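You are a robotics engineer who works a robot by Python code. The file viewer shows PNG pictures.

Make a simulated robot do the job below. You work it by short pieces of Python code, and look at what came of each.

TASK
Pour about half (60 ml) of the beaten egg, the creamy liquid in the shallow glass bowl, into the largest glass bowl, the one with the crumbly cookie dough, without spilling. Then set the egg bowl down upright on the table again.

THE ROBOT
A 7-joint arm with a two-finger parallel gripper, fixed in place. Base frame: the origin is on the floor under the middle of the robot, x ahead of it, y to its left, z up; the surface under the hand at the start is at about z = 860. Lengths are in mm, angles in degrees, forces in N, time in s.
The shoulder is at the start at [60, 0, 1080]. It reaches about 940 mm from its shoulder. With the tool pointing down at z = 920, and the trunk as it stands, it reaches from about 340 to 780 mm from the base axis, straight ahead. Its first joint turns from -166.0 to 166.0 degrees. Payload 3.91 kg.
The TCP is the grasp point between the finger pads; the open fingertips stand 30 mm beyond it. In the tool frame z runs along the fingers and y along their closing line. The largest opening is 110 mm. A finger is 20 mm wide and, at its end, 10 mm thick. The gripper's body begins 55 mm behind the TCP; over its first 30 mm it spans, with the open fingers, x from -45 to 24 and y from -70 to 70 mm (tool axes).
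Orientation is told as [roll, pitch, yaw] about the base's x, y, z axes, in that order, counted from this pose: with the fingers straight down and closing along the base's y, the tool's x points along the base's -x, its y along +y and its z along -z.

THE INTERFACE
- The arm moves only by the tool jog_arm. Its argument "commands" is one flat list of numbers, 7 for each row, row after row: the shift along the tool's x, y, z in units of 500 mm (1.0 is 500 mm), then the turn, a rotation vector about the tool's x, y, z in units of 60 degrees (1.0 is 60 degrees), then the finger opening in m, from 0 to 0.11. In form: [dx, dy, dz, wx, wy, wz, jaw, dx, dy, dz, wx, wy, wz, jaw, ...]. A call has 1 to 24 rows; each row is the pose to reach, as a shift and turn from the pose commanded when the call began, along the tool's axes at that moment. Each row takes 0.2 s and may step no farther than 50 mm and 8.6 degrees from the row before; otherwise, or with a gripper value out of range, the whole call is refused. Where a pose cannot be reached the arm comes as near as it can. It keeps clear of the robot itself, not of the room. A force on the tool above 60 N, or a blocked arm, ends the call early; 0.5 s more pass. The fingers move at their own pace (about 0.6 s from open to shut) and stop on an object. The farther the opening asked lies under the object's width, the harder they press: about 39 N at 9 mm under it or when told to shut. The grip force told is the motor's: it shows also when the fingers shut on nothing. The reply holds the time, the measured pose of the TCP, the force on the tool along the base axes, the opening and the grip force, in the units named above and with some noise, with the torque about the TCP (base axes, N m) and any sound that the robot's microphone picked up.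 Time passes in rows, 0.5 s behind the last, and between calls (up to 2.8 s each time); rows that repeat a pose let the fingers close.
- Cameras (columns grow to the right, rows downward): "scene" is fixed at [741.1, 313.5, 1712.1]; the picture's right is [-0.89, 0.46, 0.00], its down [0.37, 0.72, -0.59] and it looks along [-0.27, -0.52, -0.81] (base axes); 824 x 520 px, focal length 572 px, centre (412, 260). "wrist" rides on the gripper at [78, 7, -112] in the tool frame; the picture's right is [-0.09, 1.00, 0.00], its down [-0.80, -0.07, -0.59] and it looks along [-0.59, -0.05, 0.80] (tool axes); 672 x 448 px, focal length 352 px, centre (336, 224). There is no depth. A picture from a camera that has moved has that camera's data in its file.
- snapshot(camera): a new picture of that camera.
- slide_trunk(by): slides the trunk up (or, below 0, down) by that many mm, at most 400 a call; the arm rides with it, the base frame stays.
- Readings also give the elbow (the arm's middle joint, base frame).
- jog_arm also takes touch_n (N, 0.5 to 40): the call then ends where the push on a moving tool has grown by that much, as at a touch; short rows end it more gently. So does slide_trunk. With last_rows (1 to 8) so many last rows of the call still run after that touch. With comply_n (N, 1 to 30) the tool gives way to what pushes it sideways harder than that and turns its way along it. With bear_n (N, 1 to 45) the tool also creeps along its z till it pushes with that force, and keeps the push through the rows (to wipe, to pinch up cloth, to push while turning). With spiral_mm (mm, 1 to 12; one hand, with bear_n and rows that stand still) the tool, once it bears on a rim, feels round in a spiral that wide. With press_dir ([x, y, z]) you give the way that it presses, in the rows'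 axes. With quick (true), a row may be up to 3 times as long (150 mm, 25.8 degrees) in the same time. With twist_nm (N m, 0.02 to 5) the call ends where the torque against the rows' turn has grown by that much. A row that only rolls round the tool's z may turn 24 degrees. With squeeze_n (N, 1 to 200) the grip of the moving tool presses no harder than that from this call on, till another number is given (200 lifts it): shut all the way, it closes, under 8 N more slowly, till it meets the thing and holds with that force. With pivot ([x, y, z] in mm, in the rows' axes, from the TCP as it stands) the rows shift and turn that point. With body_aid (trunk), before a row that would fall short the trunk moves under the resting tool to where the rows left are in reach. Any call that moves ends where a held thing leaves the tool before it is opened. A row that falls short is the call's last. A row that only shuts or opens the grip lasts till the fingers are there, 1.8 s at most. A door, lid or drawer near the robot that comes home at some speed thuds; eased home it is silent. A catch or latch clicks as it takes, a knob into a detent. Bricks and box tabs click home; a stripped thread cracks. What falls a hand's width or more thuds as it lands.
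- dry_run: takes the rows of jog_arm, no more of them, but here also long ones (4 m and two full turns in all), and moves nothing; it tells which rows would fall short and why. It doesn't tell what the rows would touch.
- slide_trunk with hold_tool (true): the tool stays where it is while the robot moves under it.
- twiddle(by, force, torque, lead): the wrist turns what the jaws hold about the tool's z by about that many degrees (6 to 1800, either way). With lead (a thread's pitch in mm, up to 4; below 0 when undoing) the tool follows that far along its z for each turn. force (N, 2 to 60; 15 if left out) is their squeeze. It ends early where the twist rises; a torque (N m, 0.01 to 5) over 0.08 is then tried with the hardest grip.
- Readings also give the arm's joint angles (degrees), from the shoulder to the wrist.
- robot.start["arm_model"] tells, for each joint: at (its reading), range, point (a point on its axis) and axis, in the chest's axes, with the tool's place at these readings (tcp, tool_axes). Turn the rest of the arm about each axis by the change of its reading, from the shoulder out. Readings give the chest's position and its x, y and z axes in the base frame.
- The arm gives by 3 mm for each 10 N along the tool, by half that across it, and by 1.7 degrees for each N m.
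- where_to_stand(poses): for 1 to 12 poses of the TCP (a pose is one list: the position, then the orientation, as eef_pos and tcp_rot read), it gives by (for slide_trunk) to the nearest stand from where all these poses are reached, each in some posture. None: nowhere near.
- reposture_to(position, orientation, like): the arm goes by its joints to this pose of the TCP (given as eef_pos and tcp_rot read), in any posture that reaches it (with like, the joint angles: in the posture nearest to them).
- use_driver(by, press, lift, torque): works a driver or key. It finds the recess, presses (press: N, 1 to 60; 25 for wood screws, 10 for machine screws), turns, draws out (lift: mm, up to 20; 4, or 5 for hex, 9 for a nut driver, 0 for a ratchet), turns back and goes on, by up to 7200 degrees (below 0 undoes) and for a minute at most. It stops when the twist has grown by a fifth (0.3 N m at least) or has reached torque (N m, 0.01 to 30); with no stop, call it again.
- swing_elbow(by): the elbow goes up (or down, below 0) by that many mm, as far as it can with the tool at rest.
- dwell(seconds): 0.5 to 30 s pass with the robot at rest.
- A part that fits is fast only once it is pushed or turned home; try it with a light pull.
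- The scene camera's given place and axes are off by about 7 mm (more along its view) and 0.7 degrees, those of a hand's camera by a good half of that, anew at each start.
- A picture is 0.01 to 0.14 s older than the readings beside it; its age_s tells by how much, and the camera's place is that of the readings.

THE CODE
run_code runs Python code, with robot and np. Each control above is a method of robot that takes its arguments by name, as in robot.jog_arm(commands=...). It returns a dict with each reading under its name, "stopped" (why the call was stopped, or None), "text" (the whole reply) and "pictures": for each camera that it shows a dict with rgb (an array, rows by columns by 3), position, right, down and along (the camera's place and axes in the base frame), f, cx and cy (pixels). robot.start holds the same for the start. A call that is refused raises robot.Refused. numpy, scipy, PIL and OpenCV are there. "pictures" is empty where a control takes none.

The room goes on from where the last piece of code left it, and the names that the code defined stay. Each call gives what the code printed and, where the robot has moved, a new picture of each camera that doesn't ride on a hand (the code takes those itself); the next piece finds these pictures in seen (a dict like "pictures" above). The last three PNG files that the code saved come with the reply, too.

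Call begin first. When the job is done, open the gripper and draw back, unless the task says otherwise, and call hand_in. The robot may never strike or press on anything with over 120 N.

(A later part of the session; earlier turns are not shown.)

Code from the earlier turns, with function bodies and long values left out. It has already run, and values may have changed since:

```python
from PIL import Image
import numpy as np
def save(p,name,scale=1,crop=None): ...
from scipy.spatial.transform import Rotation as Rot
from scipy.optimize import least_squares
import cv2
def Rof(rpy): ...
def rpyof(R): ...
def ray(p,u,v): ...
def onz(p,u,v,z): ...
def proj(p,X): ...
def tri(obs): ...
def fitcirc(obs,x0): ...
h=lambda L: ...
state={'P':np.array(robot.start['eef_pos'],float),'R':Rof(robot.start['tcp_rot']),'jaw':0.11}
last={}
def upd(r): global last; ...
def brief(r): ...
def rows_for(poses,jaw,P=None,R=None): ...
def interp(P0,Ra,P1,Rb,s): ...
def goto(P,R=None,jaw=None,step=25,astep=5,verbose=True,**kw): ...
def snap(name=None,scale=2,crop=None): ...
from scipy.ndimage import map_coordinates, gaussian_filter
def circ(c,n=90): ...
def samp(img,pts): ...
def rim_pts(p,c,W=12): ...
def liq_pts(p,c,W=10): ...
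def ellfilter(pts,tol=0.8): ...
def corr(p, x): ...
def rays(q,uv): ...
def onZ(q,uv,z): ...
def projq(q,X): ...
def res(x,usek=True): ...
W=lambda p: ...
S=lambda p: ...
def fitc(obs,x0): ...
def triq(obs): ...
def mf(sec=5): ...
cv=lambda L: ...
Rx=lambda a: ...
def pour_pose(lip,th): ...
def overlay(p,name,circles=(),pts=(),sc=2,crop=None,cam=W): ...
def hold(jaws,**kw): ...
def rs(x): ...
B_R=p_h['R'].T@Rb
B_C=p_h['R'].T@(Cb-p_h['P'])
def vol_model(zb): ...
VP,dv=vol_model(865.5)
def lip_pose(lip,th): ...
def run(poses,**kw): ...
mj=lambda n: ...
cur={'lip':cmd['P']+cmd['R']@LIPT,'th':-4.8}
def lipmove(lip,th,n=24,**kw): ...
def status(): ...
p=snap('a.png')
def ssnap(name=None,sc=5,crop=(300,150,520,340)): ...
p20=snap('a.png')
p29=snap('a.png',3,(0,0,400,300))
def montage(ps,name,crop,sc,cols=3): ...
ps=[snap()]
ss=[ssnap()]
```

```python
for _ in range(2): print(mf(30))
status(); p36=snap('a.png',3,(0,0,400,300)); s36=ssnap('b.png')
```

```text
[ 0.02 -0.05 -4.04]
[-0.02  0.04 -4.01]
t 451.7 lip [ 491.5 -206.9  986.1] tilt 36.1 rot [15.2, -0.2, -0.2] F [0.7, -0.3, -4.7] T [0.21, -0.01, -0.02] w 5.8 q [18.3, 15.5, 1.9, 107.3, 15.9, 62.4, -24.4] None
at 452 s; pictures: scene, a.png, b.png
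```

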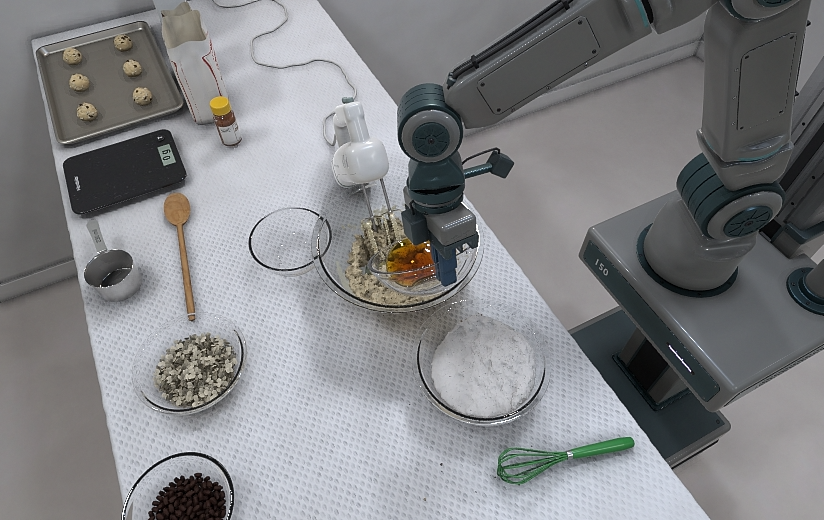

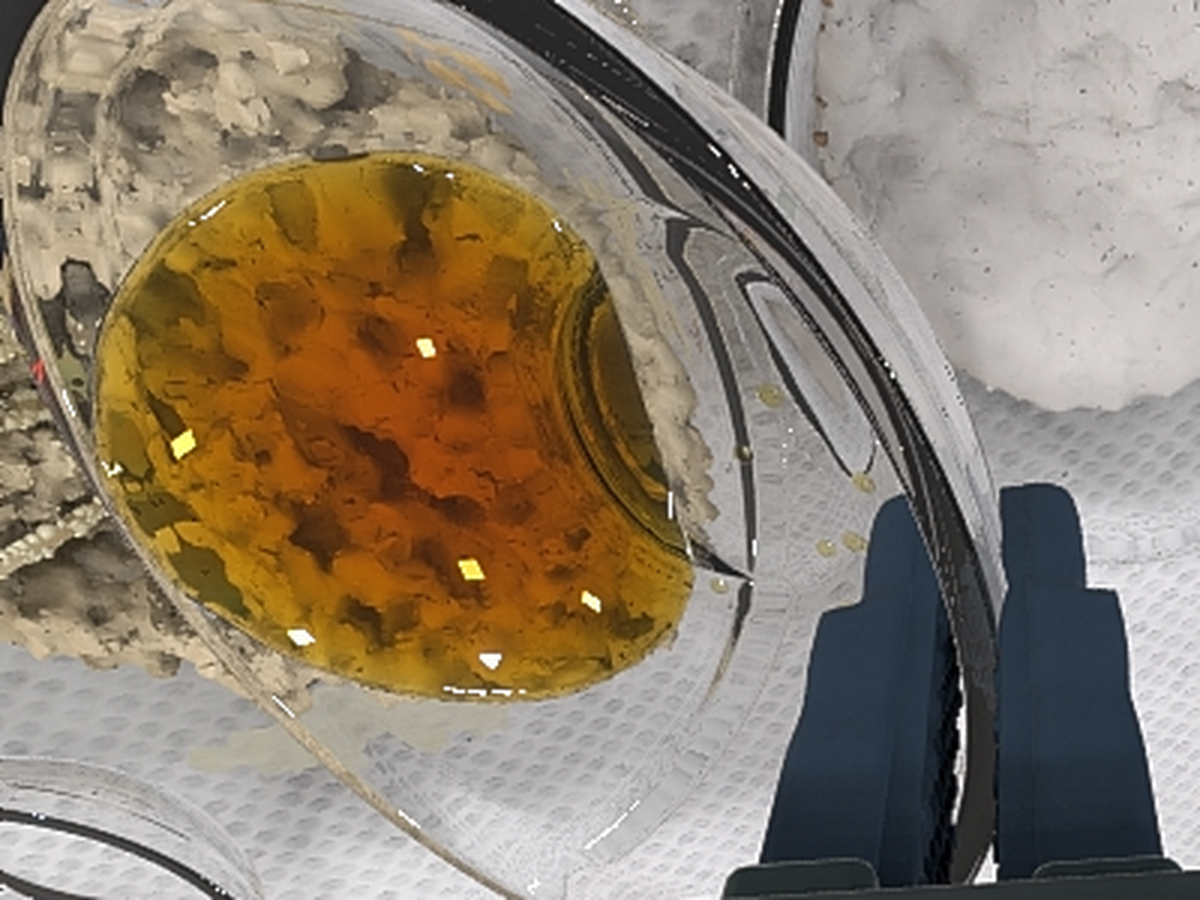

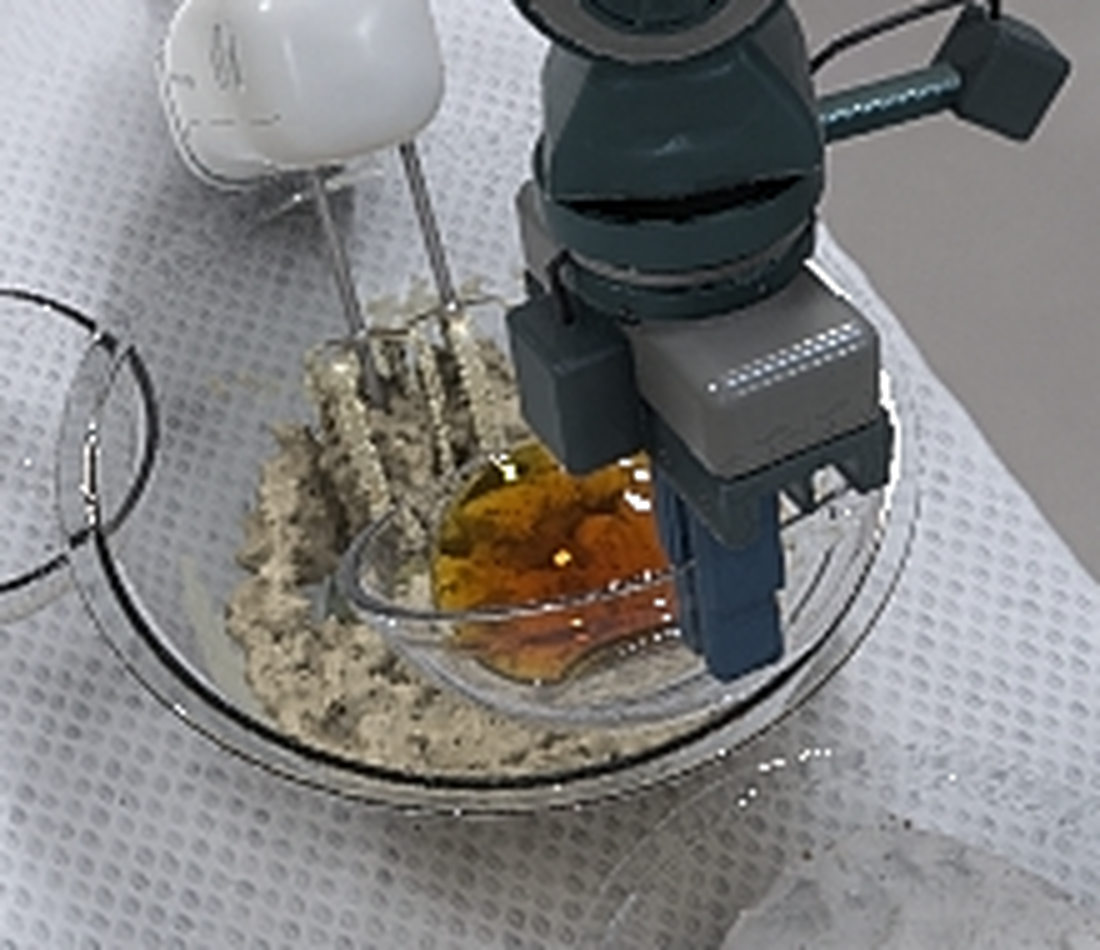

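```python
lipmove(None,39,n=8); status()
pa=snap(); print(mf(15))
for _ in range(2): print(mf(30))
status(); p39=snap('a.png',3,(0,0,400,300)); s39=ssnap('b.png')
```

```text
t 453.4 lip [ 492.1 -206.2  987. ] tilt 38.8 rot [17.9, -0.1, -0.2] F [-0.6, 0.0, -4.8] T [0.24, 0.01, 0.02] w 5.8 q [20.0, 15.9, 1.9, 106.1, 18.2, 64.8, -26.8] None
[ 0.05  0.01 -3.99]
[ 0.    0.01 -3.95]
[ 0.01  0.   -3.91]
t 529.0 lip [ 492.6 -205.7  987.1] tilt 39.0 rot [18.1, 0.0, -0.1] F [0.1, -0.3, -4.0] T [0.19, -0.03, -0.05] w 5.7 q [20.1, 16.0, 1.9, 106.0, 18.5, 65.0, -27.0] None
at 529 s; pictures: scene, a.png, b.png
```

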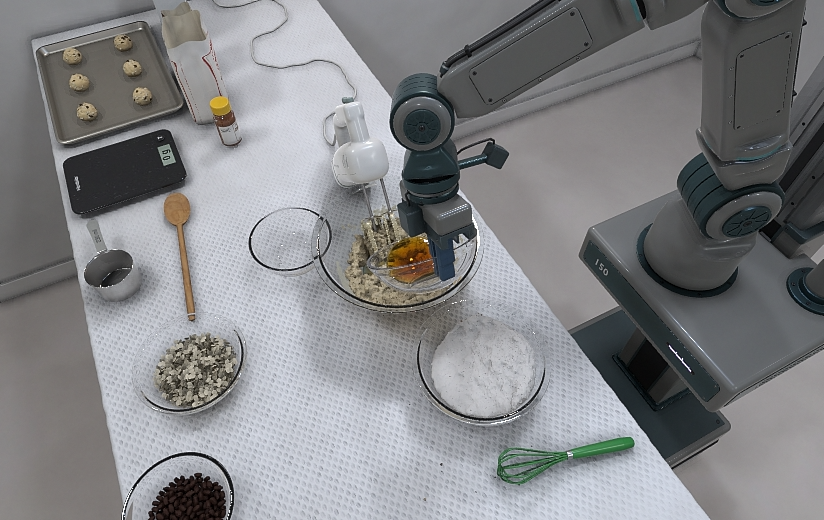

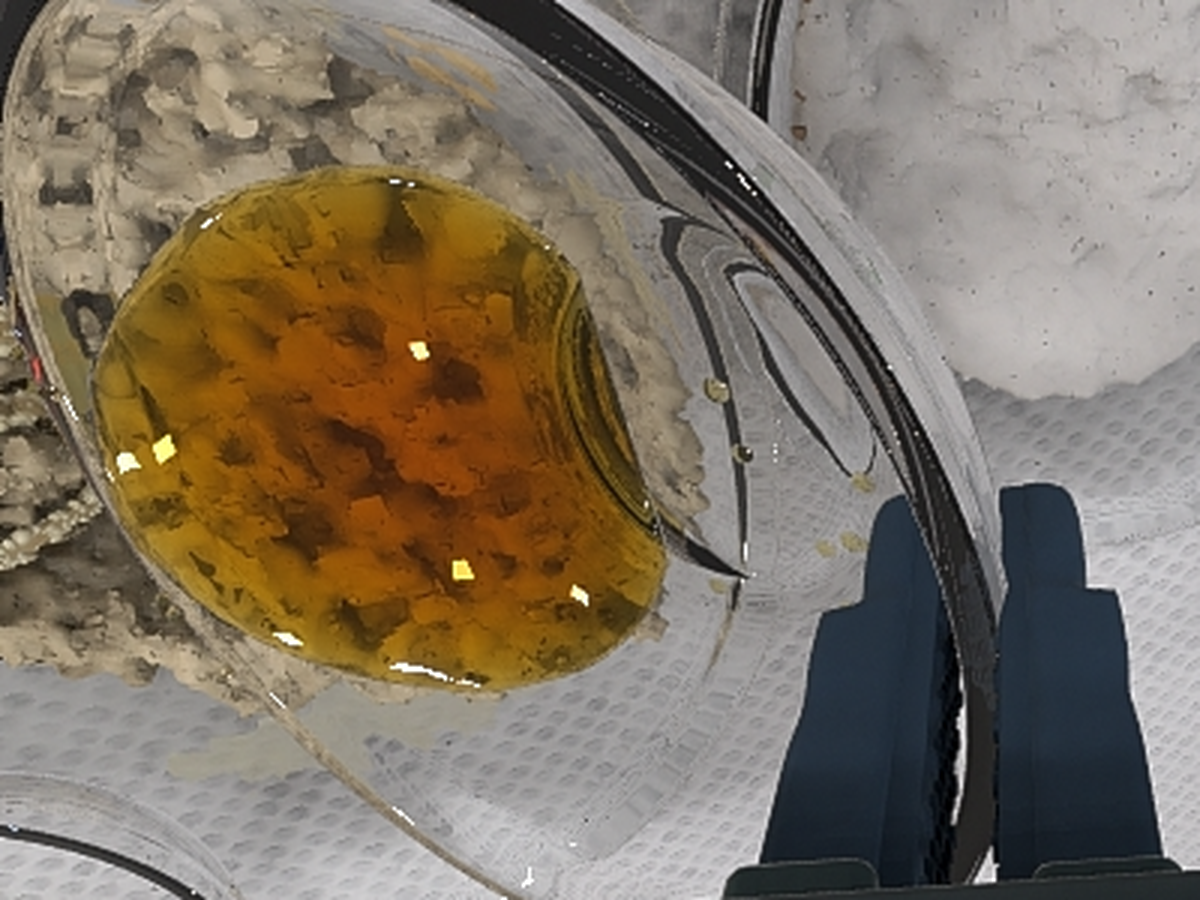

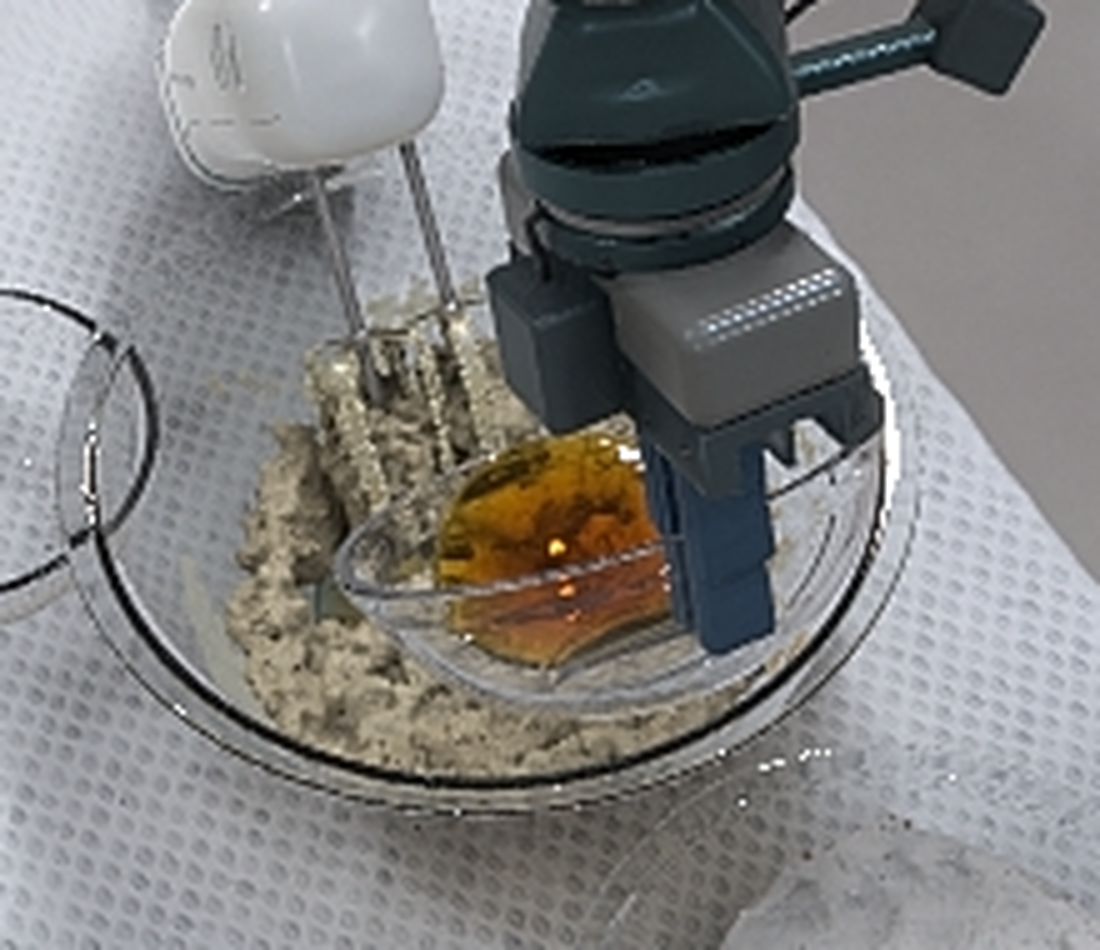

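```python
for _ in range(3): print(mf(30))
p39b=snap()
def outline(p):
    im=np.asarray(p['rgb']).astype(float); sat=(im[...,0]-im[...,2])/(im[...,0]+im[...,2]+5)
    m=(gaussian_filter(sat,0.7)>0.36).astype(np.uint8); m[300:]=0; m[:,330:]=0
    m=cv2.morphologyEx(m,cv2.MORPH_OPEN,np.ones((7,7),np.uint8))
    cs,_=cv2.findContours(m,cv2.RETR_EXTERNAL,cv2.CHAIN_APPROX_NONE); c=max(cs,key=cv2.contourArea)
    hull=cv2.convexHull(c); mm=np.zeros_like(m); cv2.fillConvexPoly(mm,hull,1)
    c=max(cv2.findContours(mm,cv2.RETR_EXTERNAL,cv2.CHAIN_APPROX_NONE)[0],key=len)[:,0,:].astype(float)+0.5
    cen=c.mean(0); return (c+0.7*(c-cen)/np.linalg.norm(c-cen,axis=1,keepdims=True))[::8]
sets=[p20,p29,p36,p39,p39b]; OL=[outline(p) for p in sets]
tmp=[]
for p,o in zip(sets,OL):
    a=np.asarray(p['rgb']).astype(np.uint8).copy()
    for u,v in o: a[int(v),int(u)]=(0,0,255)
    tmp.append({'rgb':a})
montage(tmp,'a.png',(0,0,300,280),1.8)
PZ=np.array([865.5,867,870,876,880.7,888,894,900,906,912,919.1,925])-919.1
PR=np.array([39,44,48.8,55,59.2,64.6,68.7,72.1,75.2,77.8,79.8,81.5])
dense=np.stack([np.r_[np.arange(0,39,.25),np.interp(np.linspace(PZ[0],PZ[-1],400),PZ,PR)],np.r_[np.full(156,PZ[0]),np.linspace(PZ[0],PZ[-1],400)]],1)
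def sd(Xb,dn):
    rz=np.stack([np.hypot(Xb[:,0],Xb[:,1]),Xb[:,2]],1)
    d=rz[:,None]-dn[None]; i=(d**2).sum(2).argmin(1); i=np.clip(i,1,len(dn)-2)
    t=dn[i+1]-dn[i-1]; t/=np.linalg.norm(t,axis=1,keepdims=True); dd=rz-dn[i]
    return dd[:,0]*t[:,1]-dd[:,1]*t[:,0]
def bowlpose(p,x): return p['P']+p['R']@(B_C+x[:3]), p['R']@B_R@Rot.from_euler('xy',x[3:5],degrees=True).as_matrix()
def rs(x):
    out=[]
    for k,(p,o) in enumerate(zip(sets,OL)):
        C,Rb=bowlpose(p,x); X=onZ(W(p),o,C[2]+x[5+k]); out.append(sd((X-C)@Rb,dense))
    return np.concatenate(out+[x[:5]/1.5])
f=least_squares(rs,np.r_[np.zeros(5),[-40]*5],loss='soft_l1',diff_step=None); print(f.x.round(2),np.abs(f.fun).mean())
for k,p in enumerate(sets):
    C,Rb=bowlpose(p,f.x); print(k,round(np.degrees(np.arccos(Rb[2,2])),1),'V',round(((VP@Rb[2])<f.x[5+k]).sum()*dv,1),'head',round(f.x[5+k]-Rb[2]@[0,-79.8,0],2))
```

```text
[ 0.   -0.02 -3.94]
[-0.03  0.02 -3.92]
[ 0.01 -0.01 -3.91]
[ -0.93   0.2   -1.62   3.2   -0.34 -41.86 -43.83 -48.98 -52.11 -52.09] 0.7531132488753705
0 22.3 V 102.6 head -11.63
1 31.4 V 100.8 head -2.3
2 38.7 V 73.5 head 0.88
3 41.6 V 56.8 head 0.84
4 41.6 V 56.9 head 0.85
at 619 s; pictures: scene, a.png
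```

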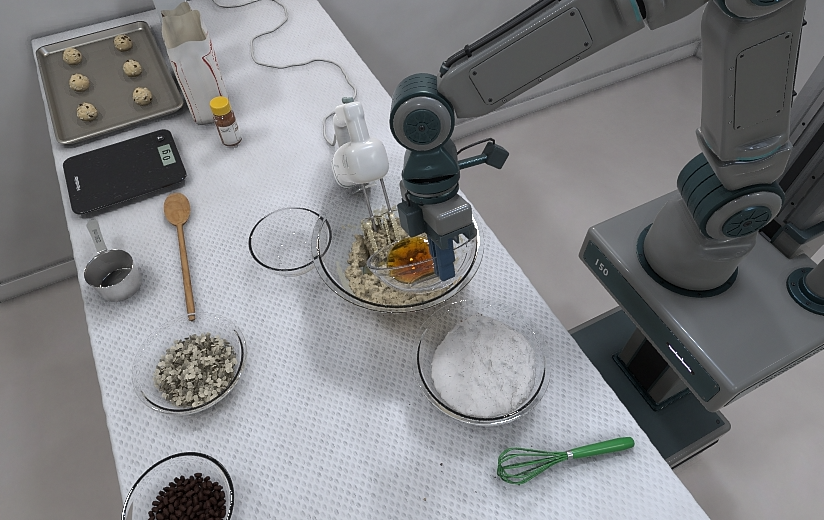

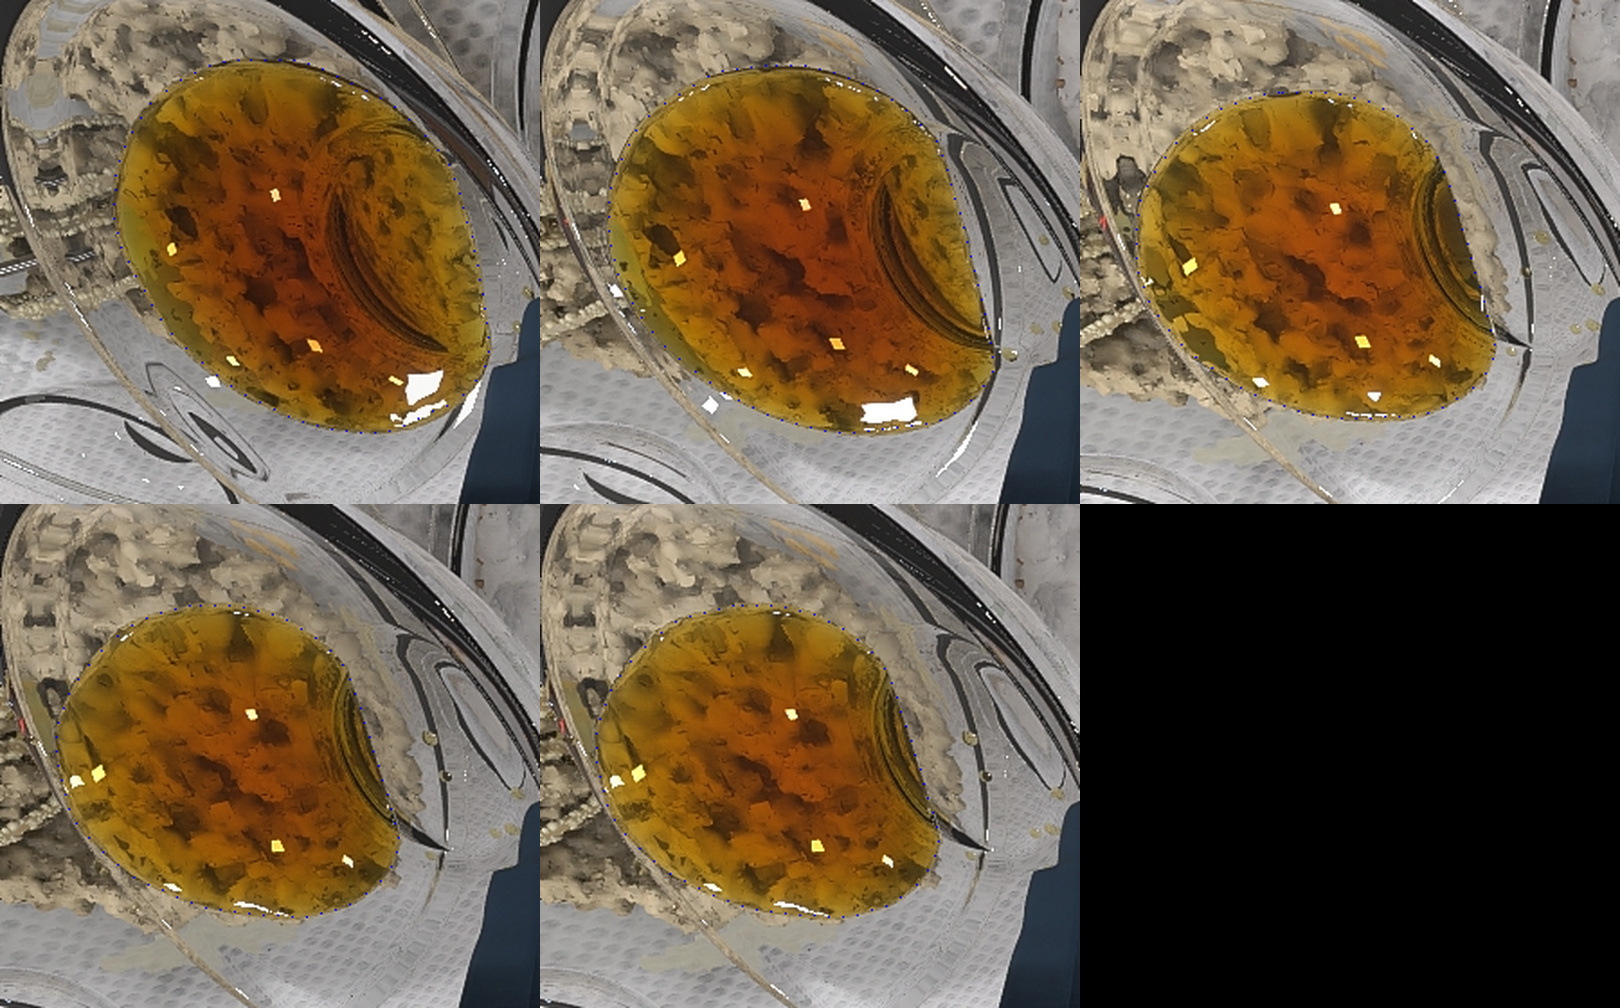

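```python
lipmove(None,40.8,n=8); status()
print(mf(15))
for _ in range(4): print(mf(30))
status(); p41=snap('a.png',3,(0,0,400,300)); s41=ssnap('b.png')
sets.append(p41); OL.append(outline(p41))
f=least_squares(rs,np.r_[f.x,-53],loss='soft_l1'); print(f.x.round(2),np.abs(f.fun).mean())
for k,p in enumerate(sets):
    C,Rb=bowlpose(p,f.x); print(k,round(np.degrees(np.arccos(Rb[2,2])),1),'V',round(((VP@Rb[2])<f.x[5+k]).sum()*dv,1),'head',round(f.x[5+k]-Rb[2]@[0,-79.8,0],2))
```

```text
t 621.2 lip [ 493.8 -207.6  985.7] tilt 40.5 rot [19.6, -0.3, -0.1] F [-0.9, 0.4, -3.9] T [0.19, 0.0, 0.04] w 5.7 q [21.2, 16.3, 1.9, 105.3, 19.8, 66.3, -28.5] None
[ 0.09 -0.01 -3.82]
[-0.02  0.03 -3.86]
[-0.02  0.   -3.82]
[ 0.01 -0.01 -3.87]
[ 0.01 -0.03 -3.84]
t 756.4 lip [ 493.7 -207.5  985.8] tilt 40.5 rot [19.6, -0.3, -0.1] F [0.2, 0.8, -3.6] T [0.15, 0.01, -0.01] w 5.7 q [21.1, 16.2, 1.9, 105.3, 19.8, 66.3, -28.5] None
[ -0.65   0.28  -2.05   2.92  -0.32 -41.95 -43.88 -48.98 -52.1  -52.09
 -53.63] 0.7424840111170703
0 22.0 V 101.3 head -12.07
1 31.1 V 99.8 head -2.67
2 38.4 V 73.0 head 0.58
3 41.3 V 56.3 head 0.55
4 41.3 V 56.4 head 0.57
5 42.8 V 49.1 head 0.58
at 756 s; pictures: scene, a.png, b.png
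```

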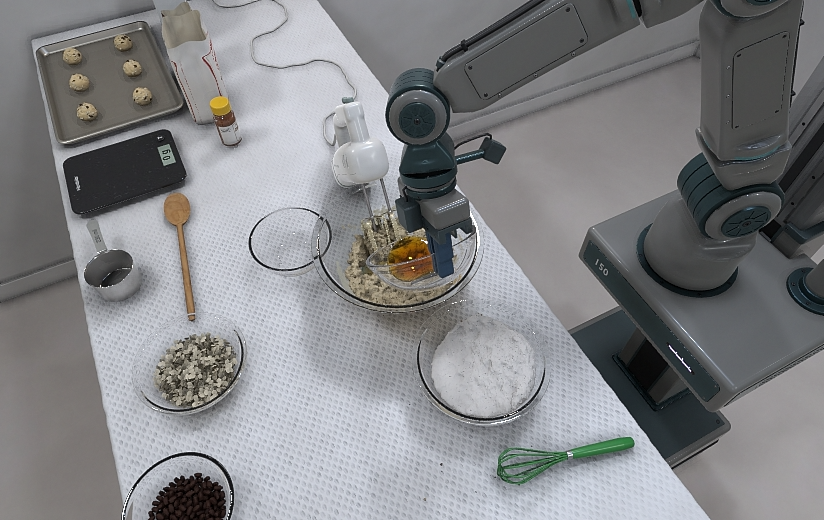

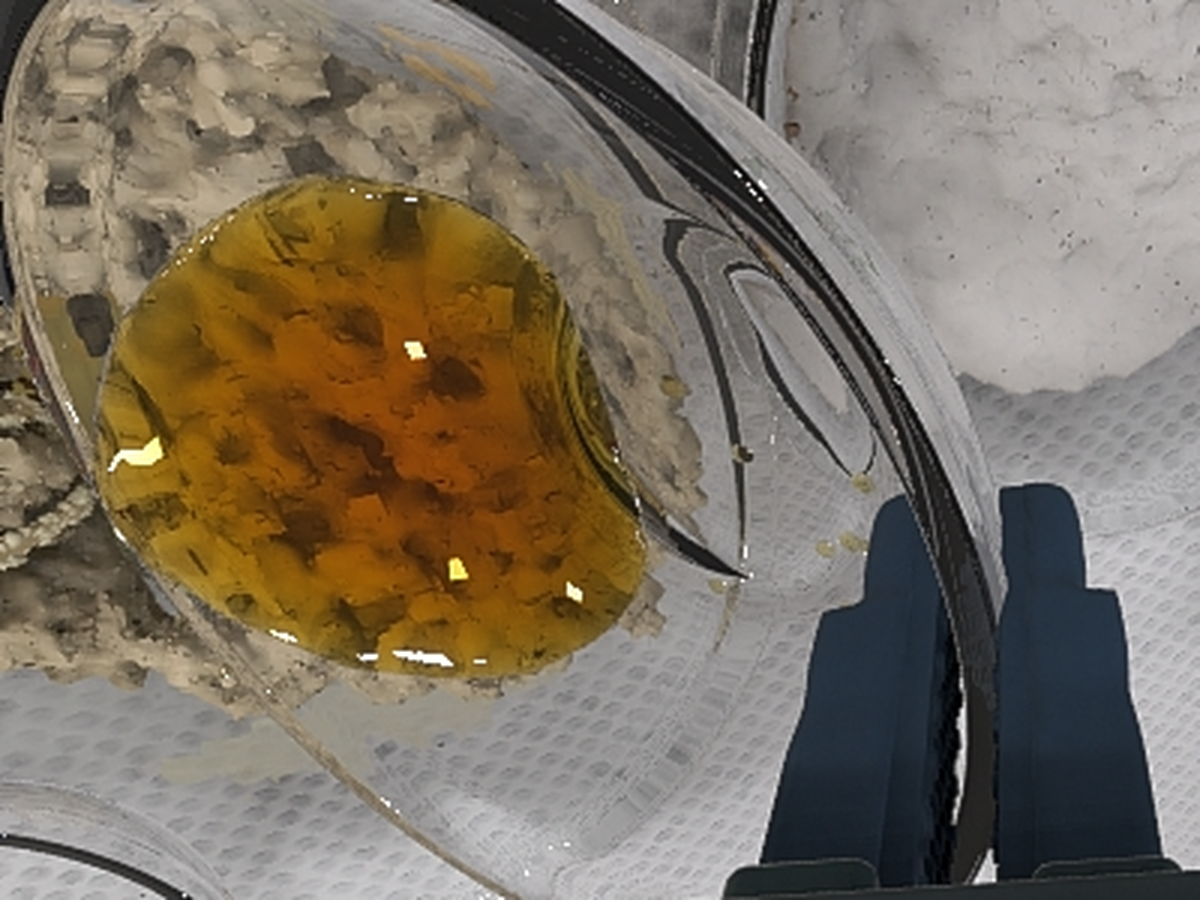

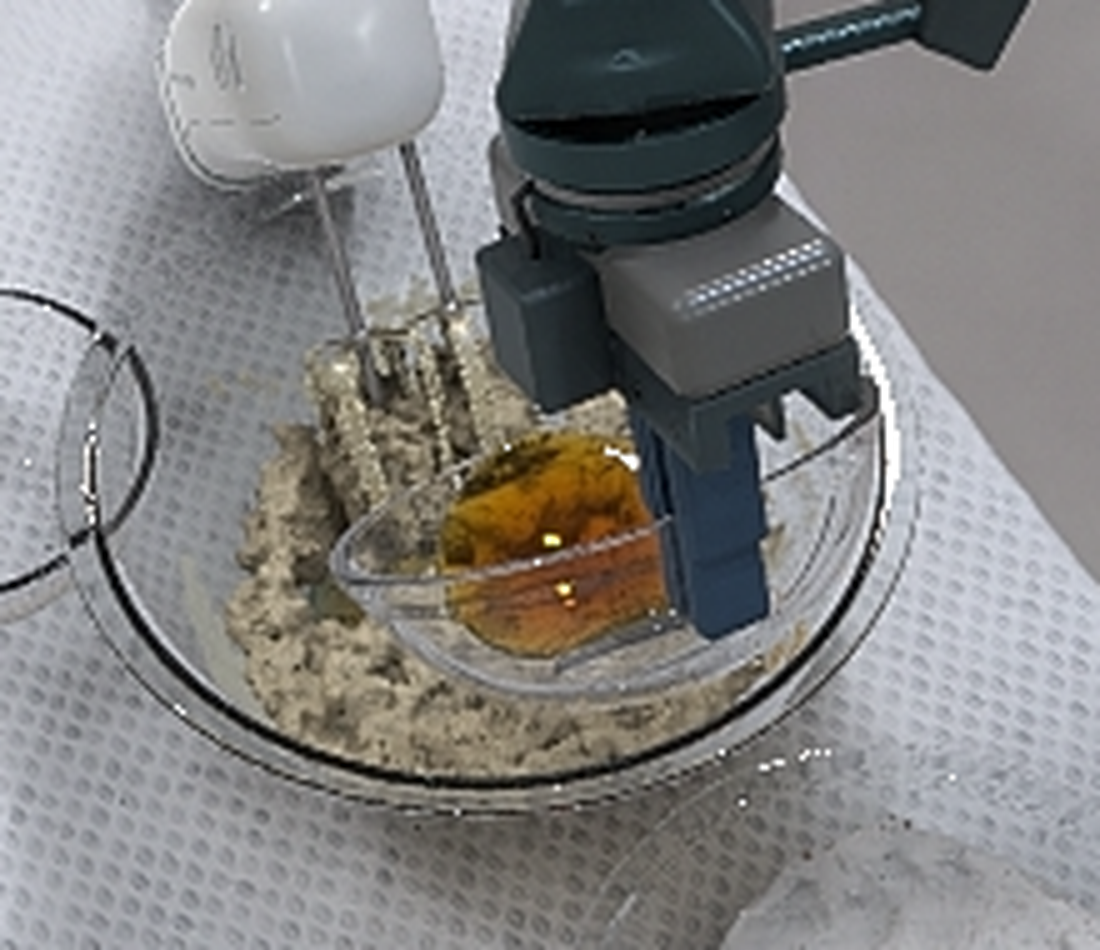

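```python
lipmove([495,-210,1008],20,n=20); status()
print(mf(10)); pb=snap('a.png',3,(0,0,400,300))
lipmove([495,-235,1055],-0.5,n=24); status()
for _ in range(2): print(mf(30))
pc=snap('b.png'); sc_=ssnap('c.png')
```

```text
t 760.7 lip [ 491.9 -209.1 1006.6] tilt 20.0 rot [-0.9, -0.3, -0.1] F [-0.4, -0.5, -3.7] T [0.28, -0.03, -0.02] w 5.7 q [8.0, 14.3, 0.7, 111.2, -1.2, 54.0, -6.5] None
[ 0.03  0.01 -3.86]
t 775.8 lip [ 493.4 -236.4 1051.9] tilt -0.3 rot [-21.2, -0.1, -0.2] F [0.0, 0.3, -4.0] T [0.27, -0.03, 0.02] w 5.7 q [-3.0, 16.0, -3.7, 113.6, -25.6, 53.2, 15.6] None
[-0.03  0.03 -3.82]
[ 0.01  0.04 -3.85]
at 836 s; pictures: scene, a.png, b.png, c.png
```

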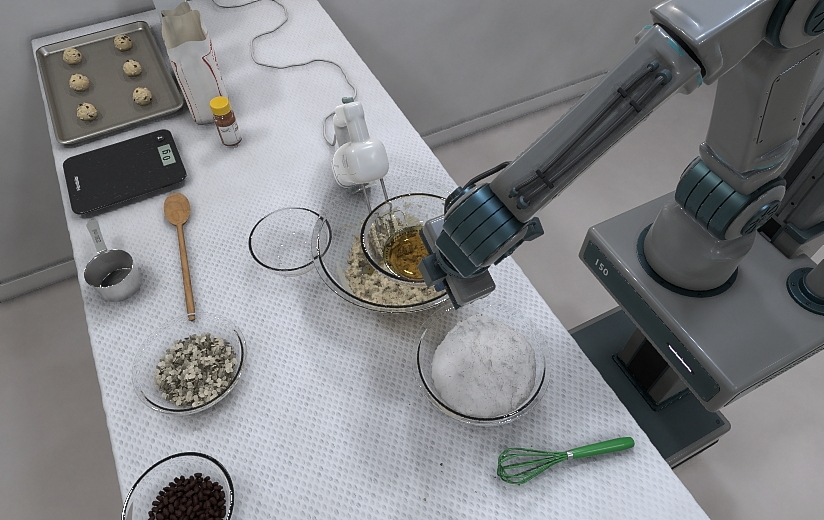

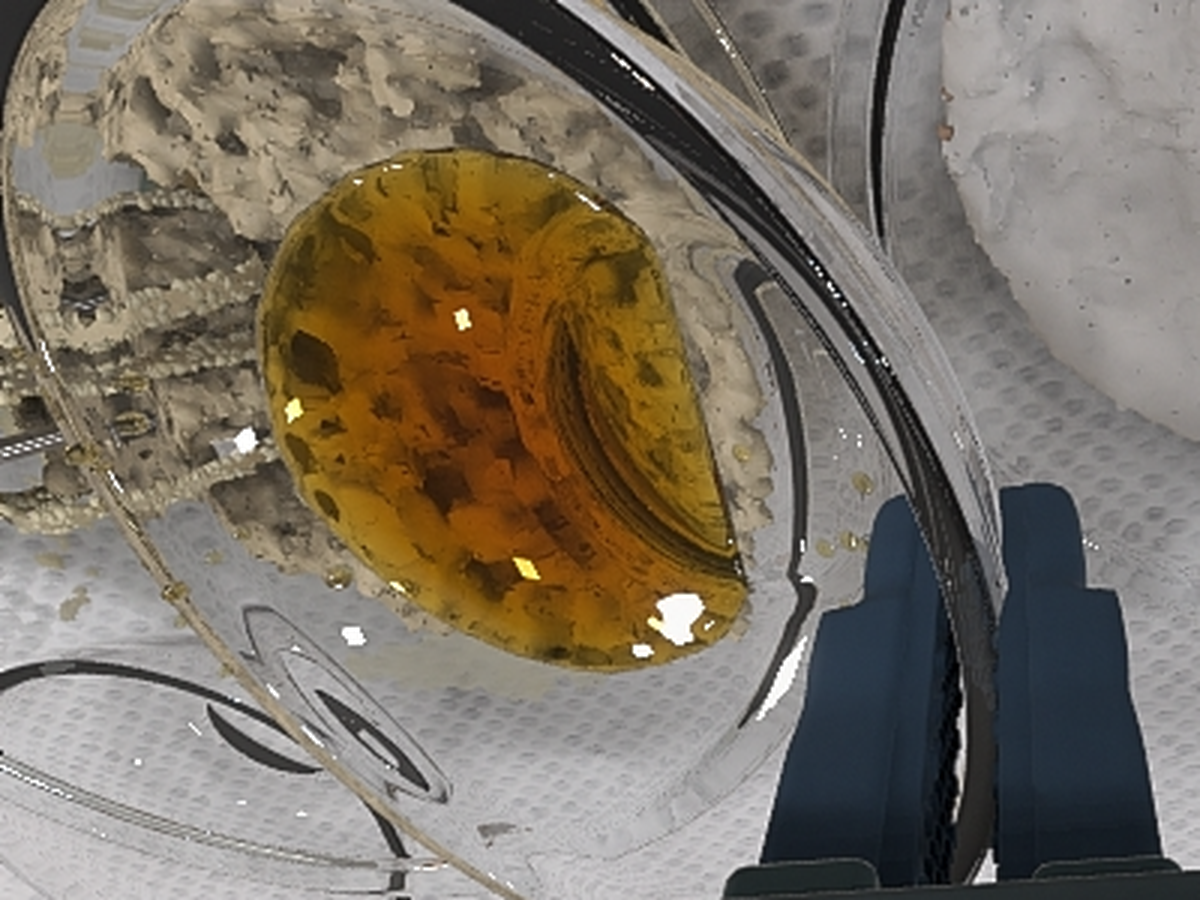

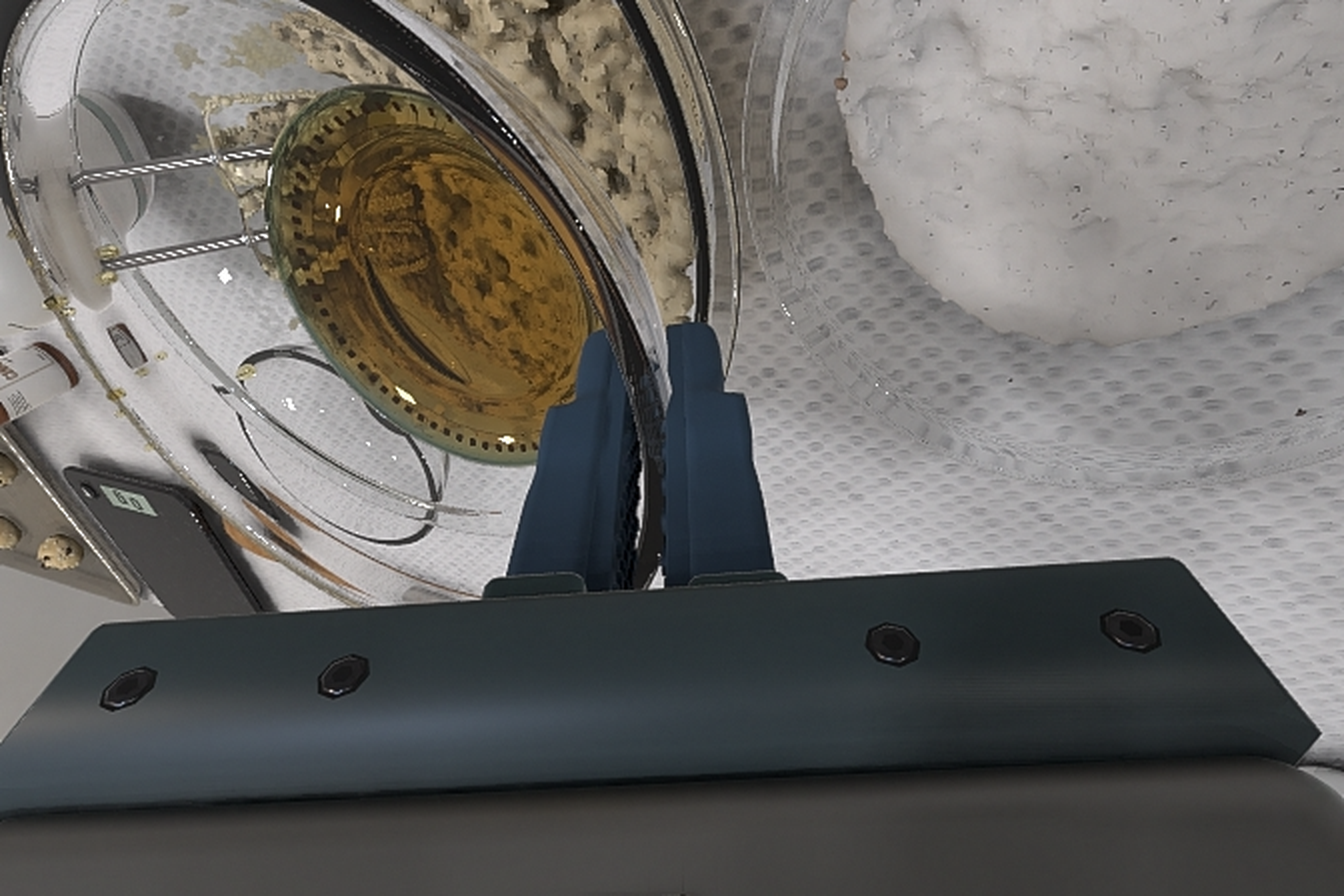

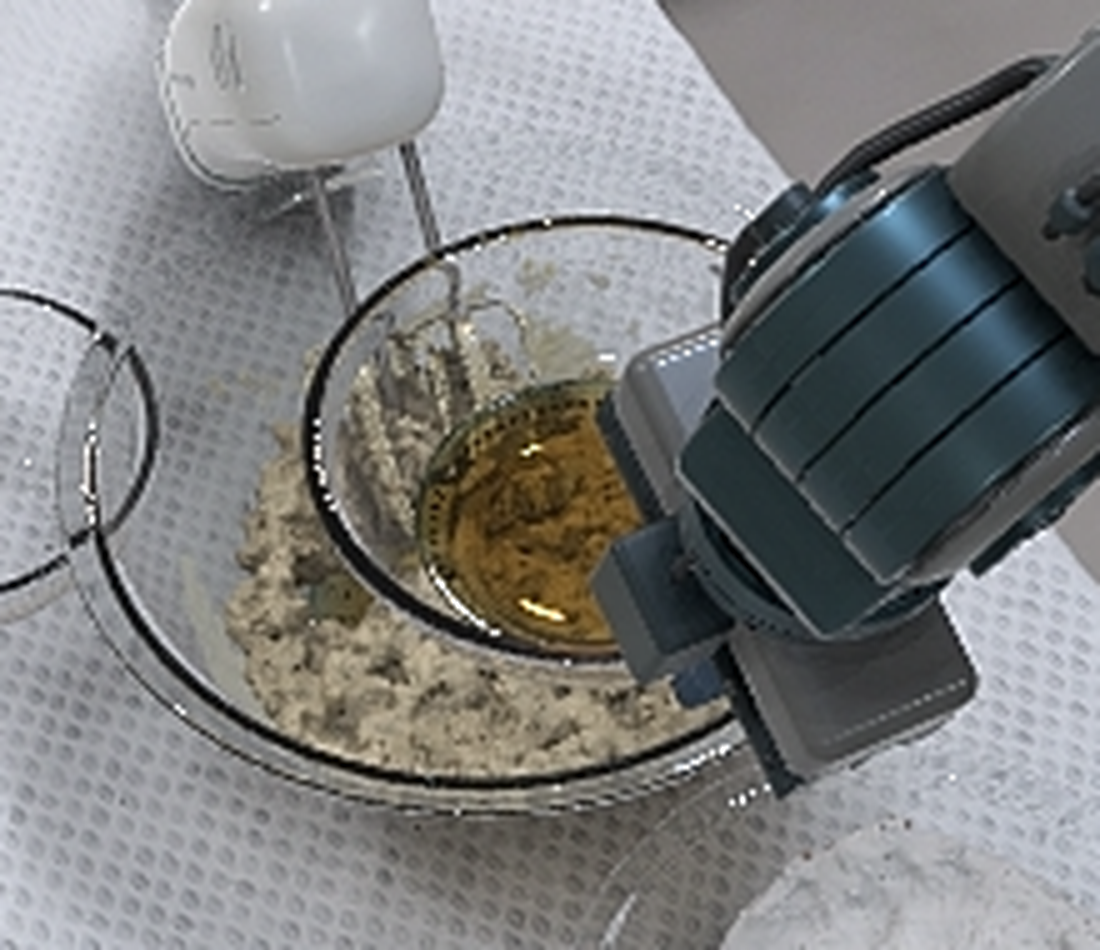

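```python
lipmove([600,-140,1065],-1.2); status()
lipmove([703,-51,1040],-1.2); status()
lipmove([703,-51,931],-1.2); status()
print(mf(3)); p=snap('a.png')
```

```text
t 840.7 lip [ 597.3 -140.5 1063.4] tilt -1.2 rot [-22.1, -0.1, -0.2] F [-0.3, -0.2, -4.6] T [0.31, -0.01, 0.02] w 5.7 q [-10.6, 30.5, -0.5, 89.1, -23.5, 66.4, 21.0] None
t 846.1 lip [ 701.4  -51.9 1036.4] tilt -1.2 rot [-22.1, -0.1, -0.2] F [0.0, -0.1, -3.6] T [0.27, 0.04, 0.03] w 5.7 q [-15.8, 52.1, 0.6, 53.9, -21.9, 81.1, 21.3] None
t 851.0 lip [700.9 -51.8 928.8] tilt -1.2 rot [-22.1, -0.1, -0.3] F [0.3, 0.3, -4.2] T [0.29, 0.0, 0.0] w 5.7 q [-16.2, 58.4, -0.3, 59.8, -22.4, 69.7, 25.6] None
[-0.11  0.04 -3.82]
at 854 s; pictures: scene, a.png
```

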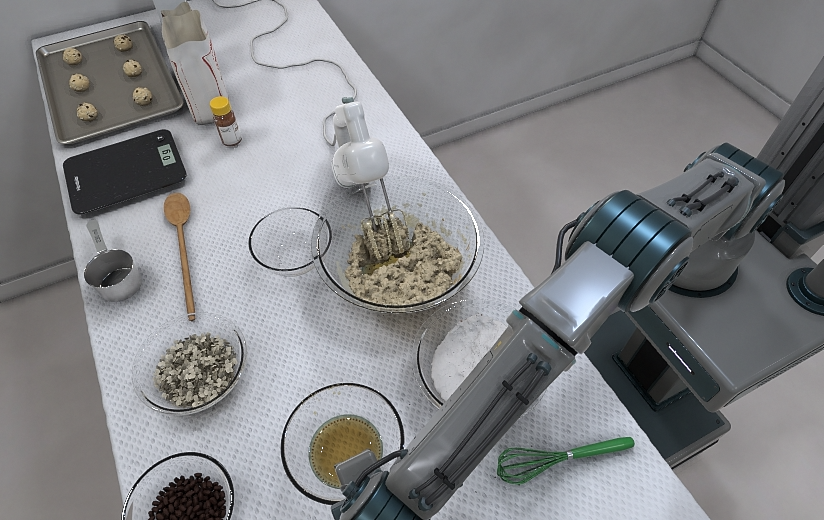

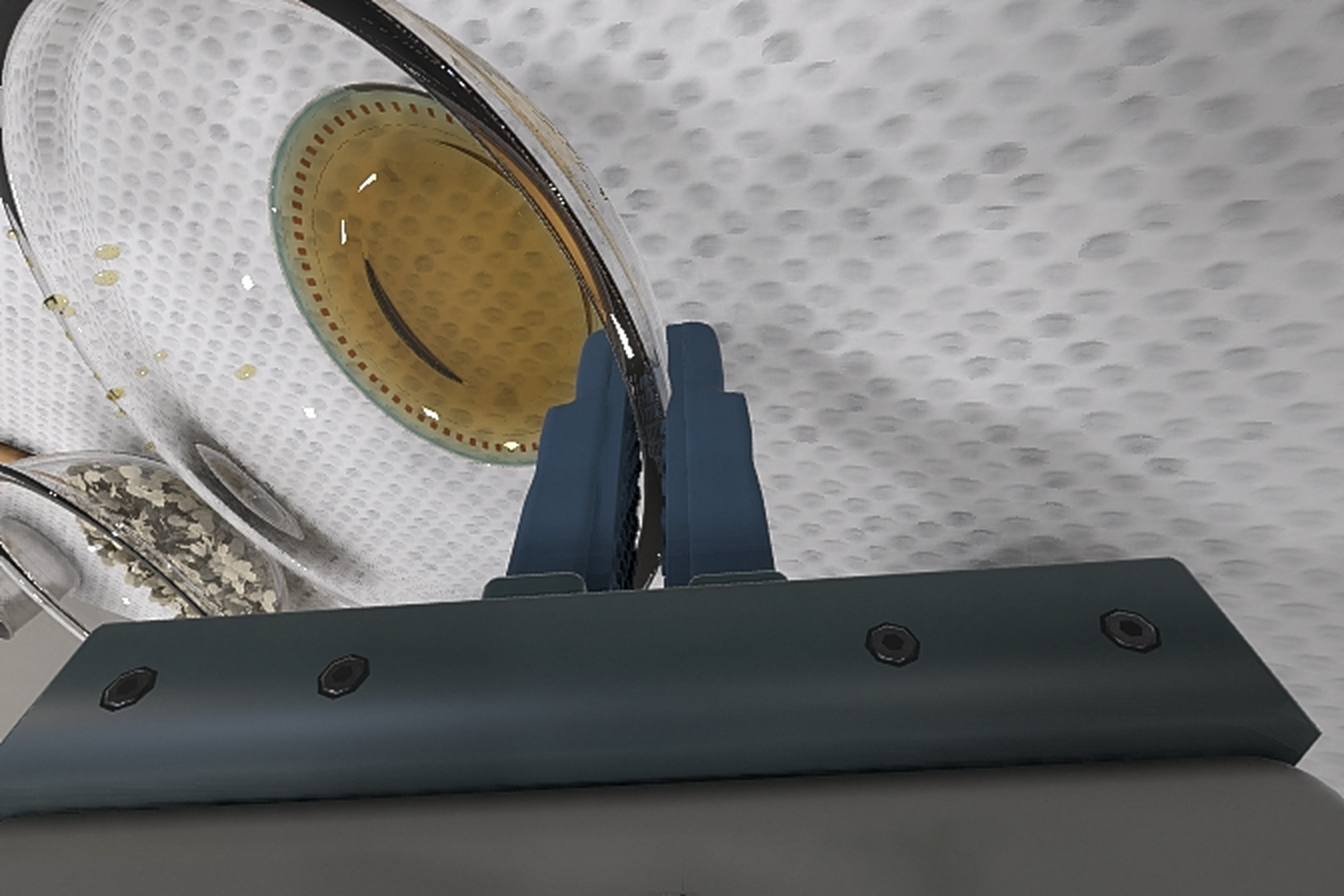

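```python
for k in range(16):
    lipmove(cur['lip']+[0,0,-1.0 if k>2 else -2],-1.2,n=3)
    F=mf(1); print(k,last['eef_pos'],F,last['torque'])
    if F[2]>-0.8: break
status()
```

```text
0 [704.8, 107.4, 923.7] [-0.26 -0.06 -3.85] [0.31, -0.01, 0.0]
1 [705.2, 107.6, 922.1] [ 0.04  0.03 -3.88] [0.32, 0.04, 0.0]
2 [704.8, 109.2, 920.1] [-0.02  0.01 -3.68] [0.27, -0.04, 0.0]
3 [703.1, 108.2, 917.1] [-0.05  0.   -3.78] [0.26, 0.0, 0.03]
4 [703.8, 108.4, 917.4] [ 0.04  0.26 -3.57] [0.27, 0.03, -0.03]
5 [703.9, 107.9, 916.9] [-0.33 -0.12 -1.83] [0.09, 0.02, -0.02]
6 [703.9, 108.1, 916.6] [-0.17 -0.43 -0.55] [-0.04, 0.09, 0.02]
t 867.4 lip [701.6 -52.5 921.5] tilt -1.7 rot [-22.6, 0.0, -0.1] F [-0.3, -0.2, -0.9] T [-0.04, 0.09, 0.02] w 5.6 q [-16.5, 59.2, -0.6, 59.9, -22.6, 69.1, 26.0] None
at 867 s; pictures: scene
```

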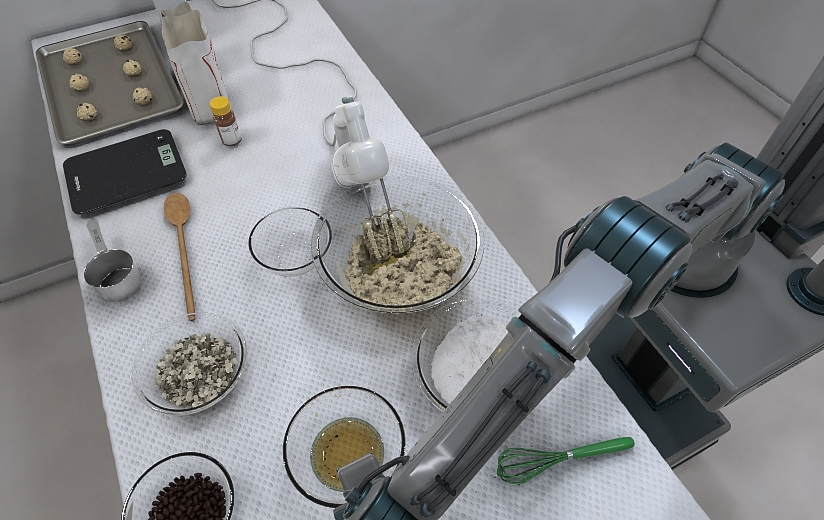

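```python
r=hold([0.004,0.008,0.012,0.016,0.020,0.024,0.026,0.026]); print(r['text'])
print(mf(1))
r=goto(state['P']-state['R'][:,2]*70,state['R'],step=6,touch_n=4)
p=snap('a.png')
r=goto([670,100,1080],[0,0,0],jaw=0.11)
r=goto([660,28,1060],[0,0,0]); robot.dwell(seconds=2); pe=snap('b.png')
```

```text
t 869.9 pos [702.8, 108.2, 914.6] rot [-22.2, -0.2, -0.1] F [0.1, -0.8, -0.3] T [0.02, 0.0, 0.03] w 25.8 gf 0.1 q [-16.4, 59.0, -0.5, 60.5, -22.5, 68.4, 26.1] stop None
t: 869.9
eef_pos: [702.8, 108.2, 914.6]
tcp_rot: [-22.2, -0.2, -0.1]
wrist_force: [0.1, -0.8, -0.3]
mean force: [-0.04, 0.08, -0.09]
torque: [0.02, 0.0, 0.03]
grip_width: 25.8
gripper_force: 0.1
joint angles: [-16.4, 59.0, -0.5, 60.5, -22.5, 68.4, 26.1]
elbow: [392.5, 96.0, 1244.9]
joints allow a turn about the tool's z of: [180.0, -210.0]
trunk travel left (down, up): [-525.0, 85.0]
chest position: [0.0, 0.7, 1080.9]
chest axes: [[1.0, 0.0, -0.0001], [0.0, 1.0, -0.0001], [0.0001, 0.0001, 1.0]]
[0.15 0.3  0.15]
t 875.2 pos [704.2, 135.5, 981.7] rot [-22.2, -0.2, -0.1] F [-1.0, 0.6, 0.9] T [-0.01, 0.02, 0.01] w 25.8 gf 0.1 q [-18.4, 56.2, -0.1, 54.7, -21.5, 77.2, 24.7] stop None
t 877.3 pos [670.6, 98.8, 1079.0] rot [0.0, 0.3, -0.1] F [0.8, -0.1, 1.0] T [-0.03, -0.01, 0.01] w 109.9 gf 0.2 q [-2.8, 40.3, 11.6, 66.4, -7.7, 74.3, 13.8] stop None
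t 878.9 pos [659.2, 26.0, 1060.6] rot [0.2, -0.4, 0.1] F [0.1, 0.0, -1.3] T [0.02, 0.03, 0.0] w 109.9 gf 0.0 q [4.2, 37.6, 10.9, 74.5, -6.9, 68.2, 7.0] stop None
at 881 s; pictures: scene, a.png, b.png
```

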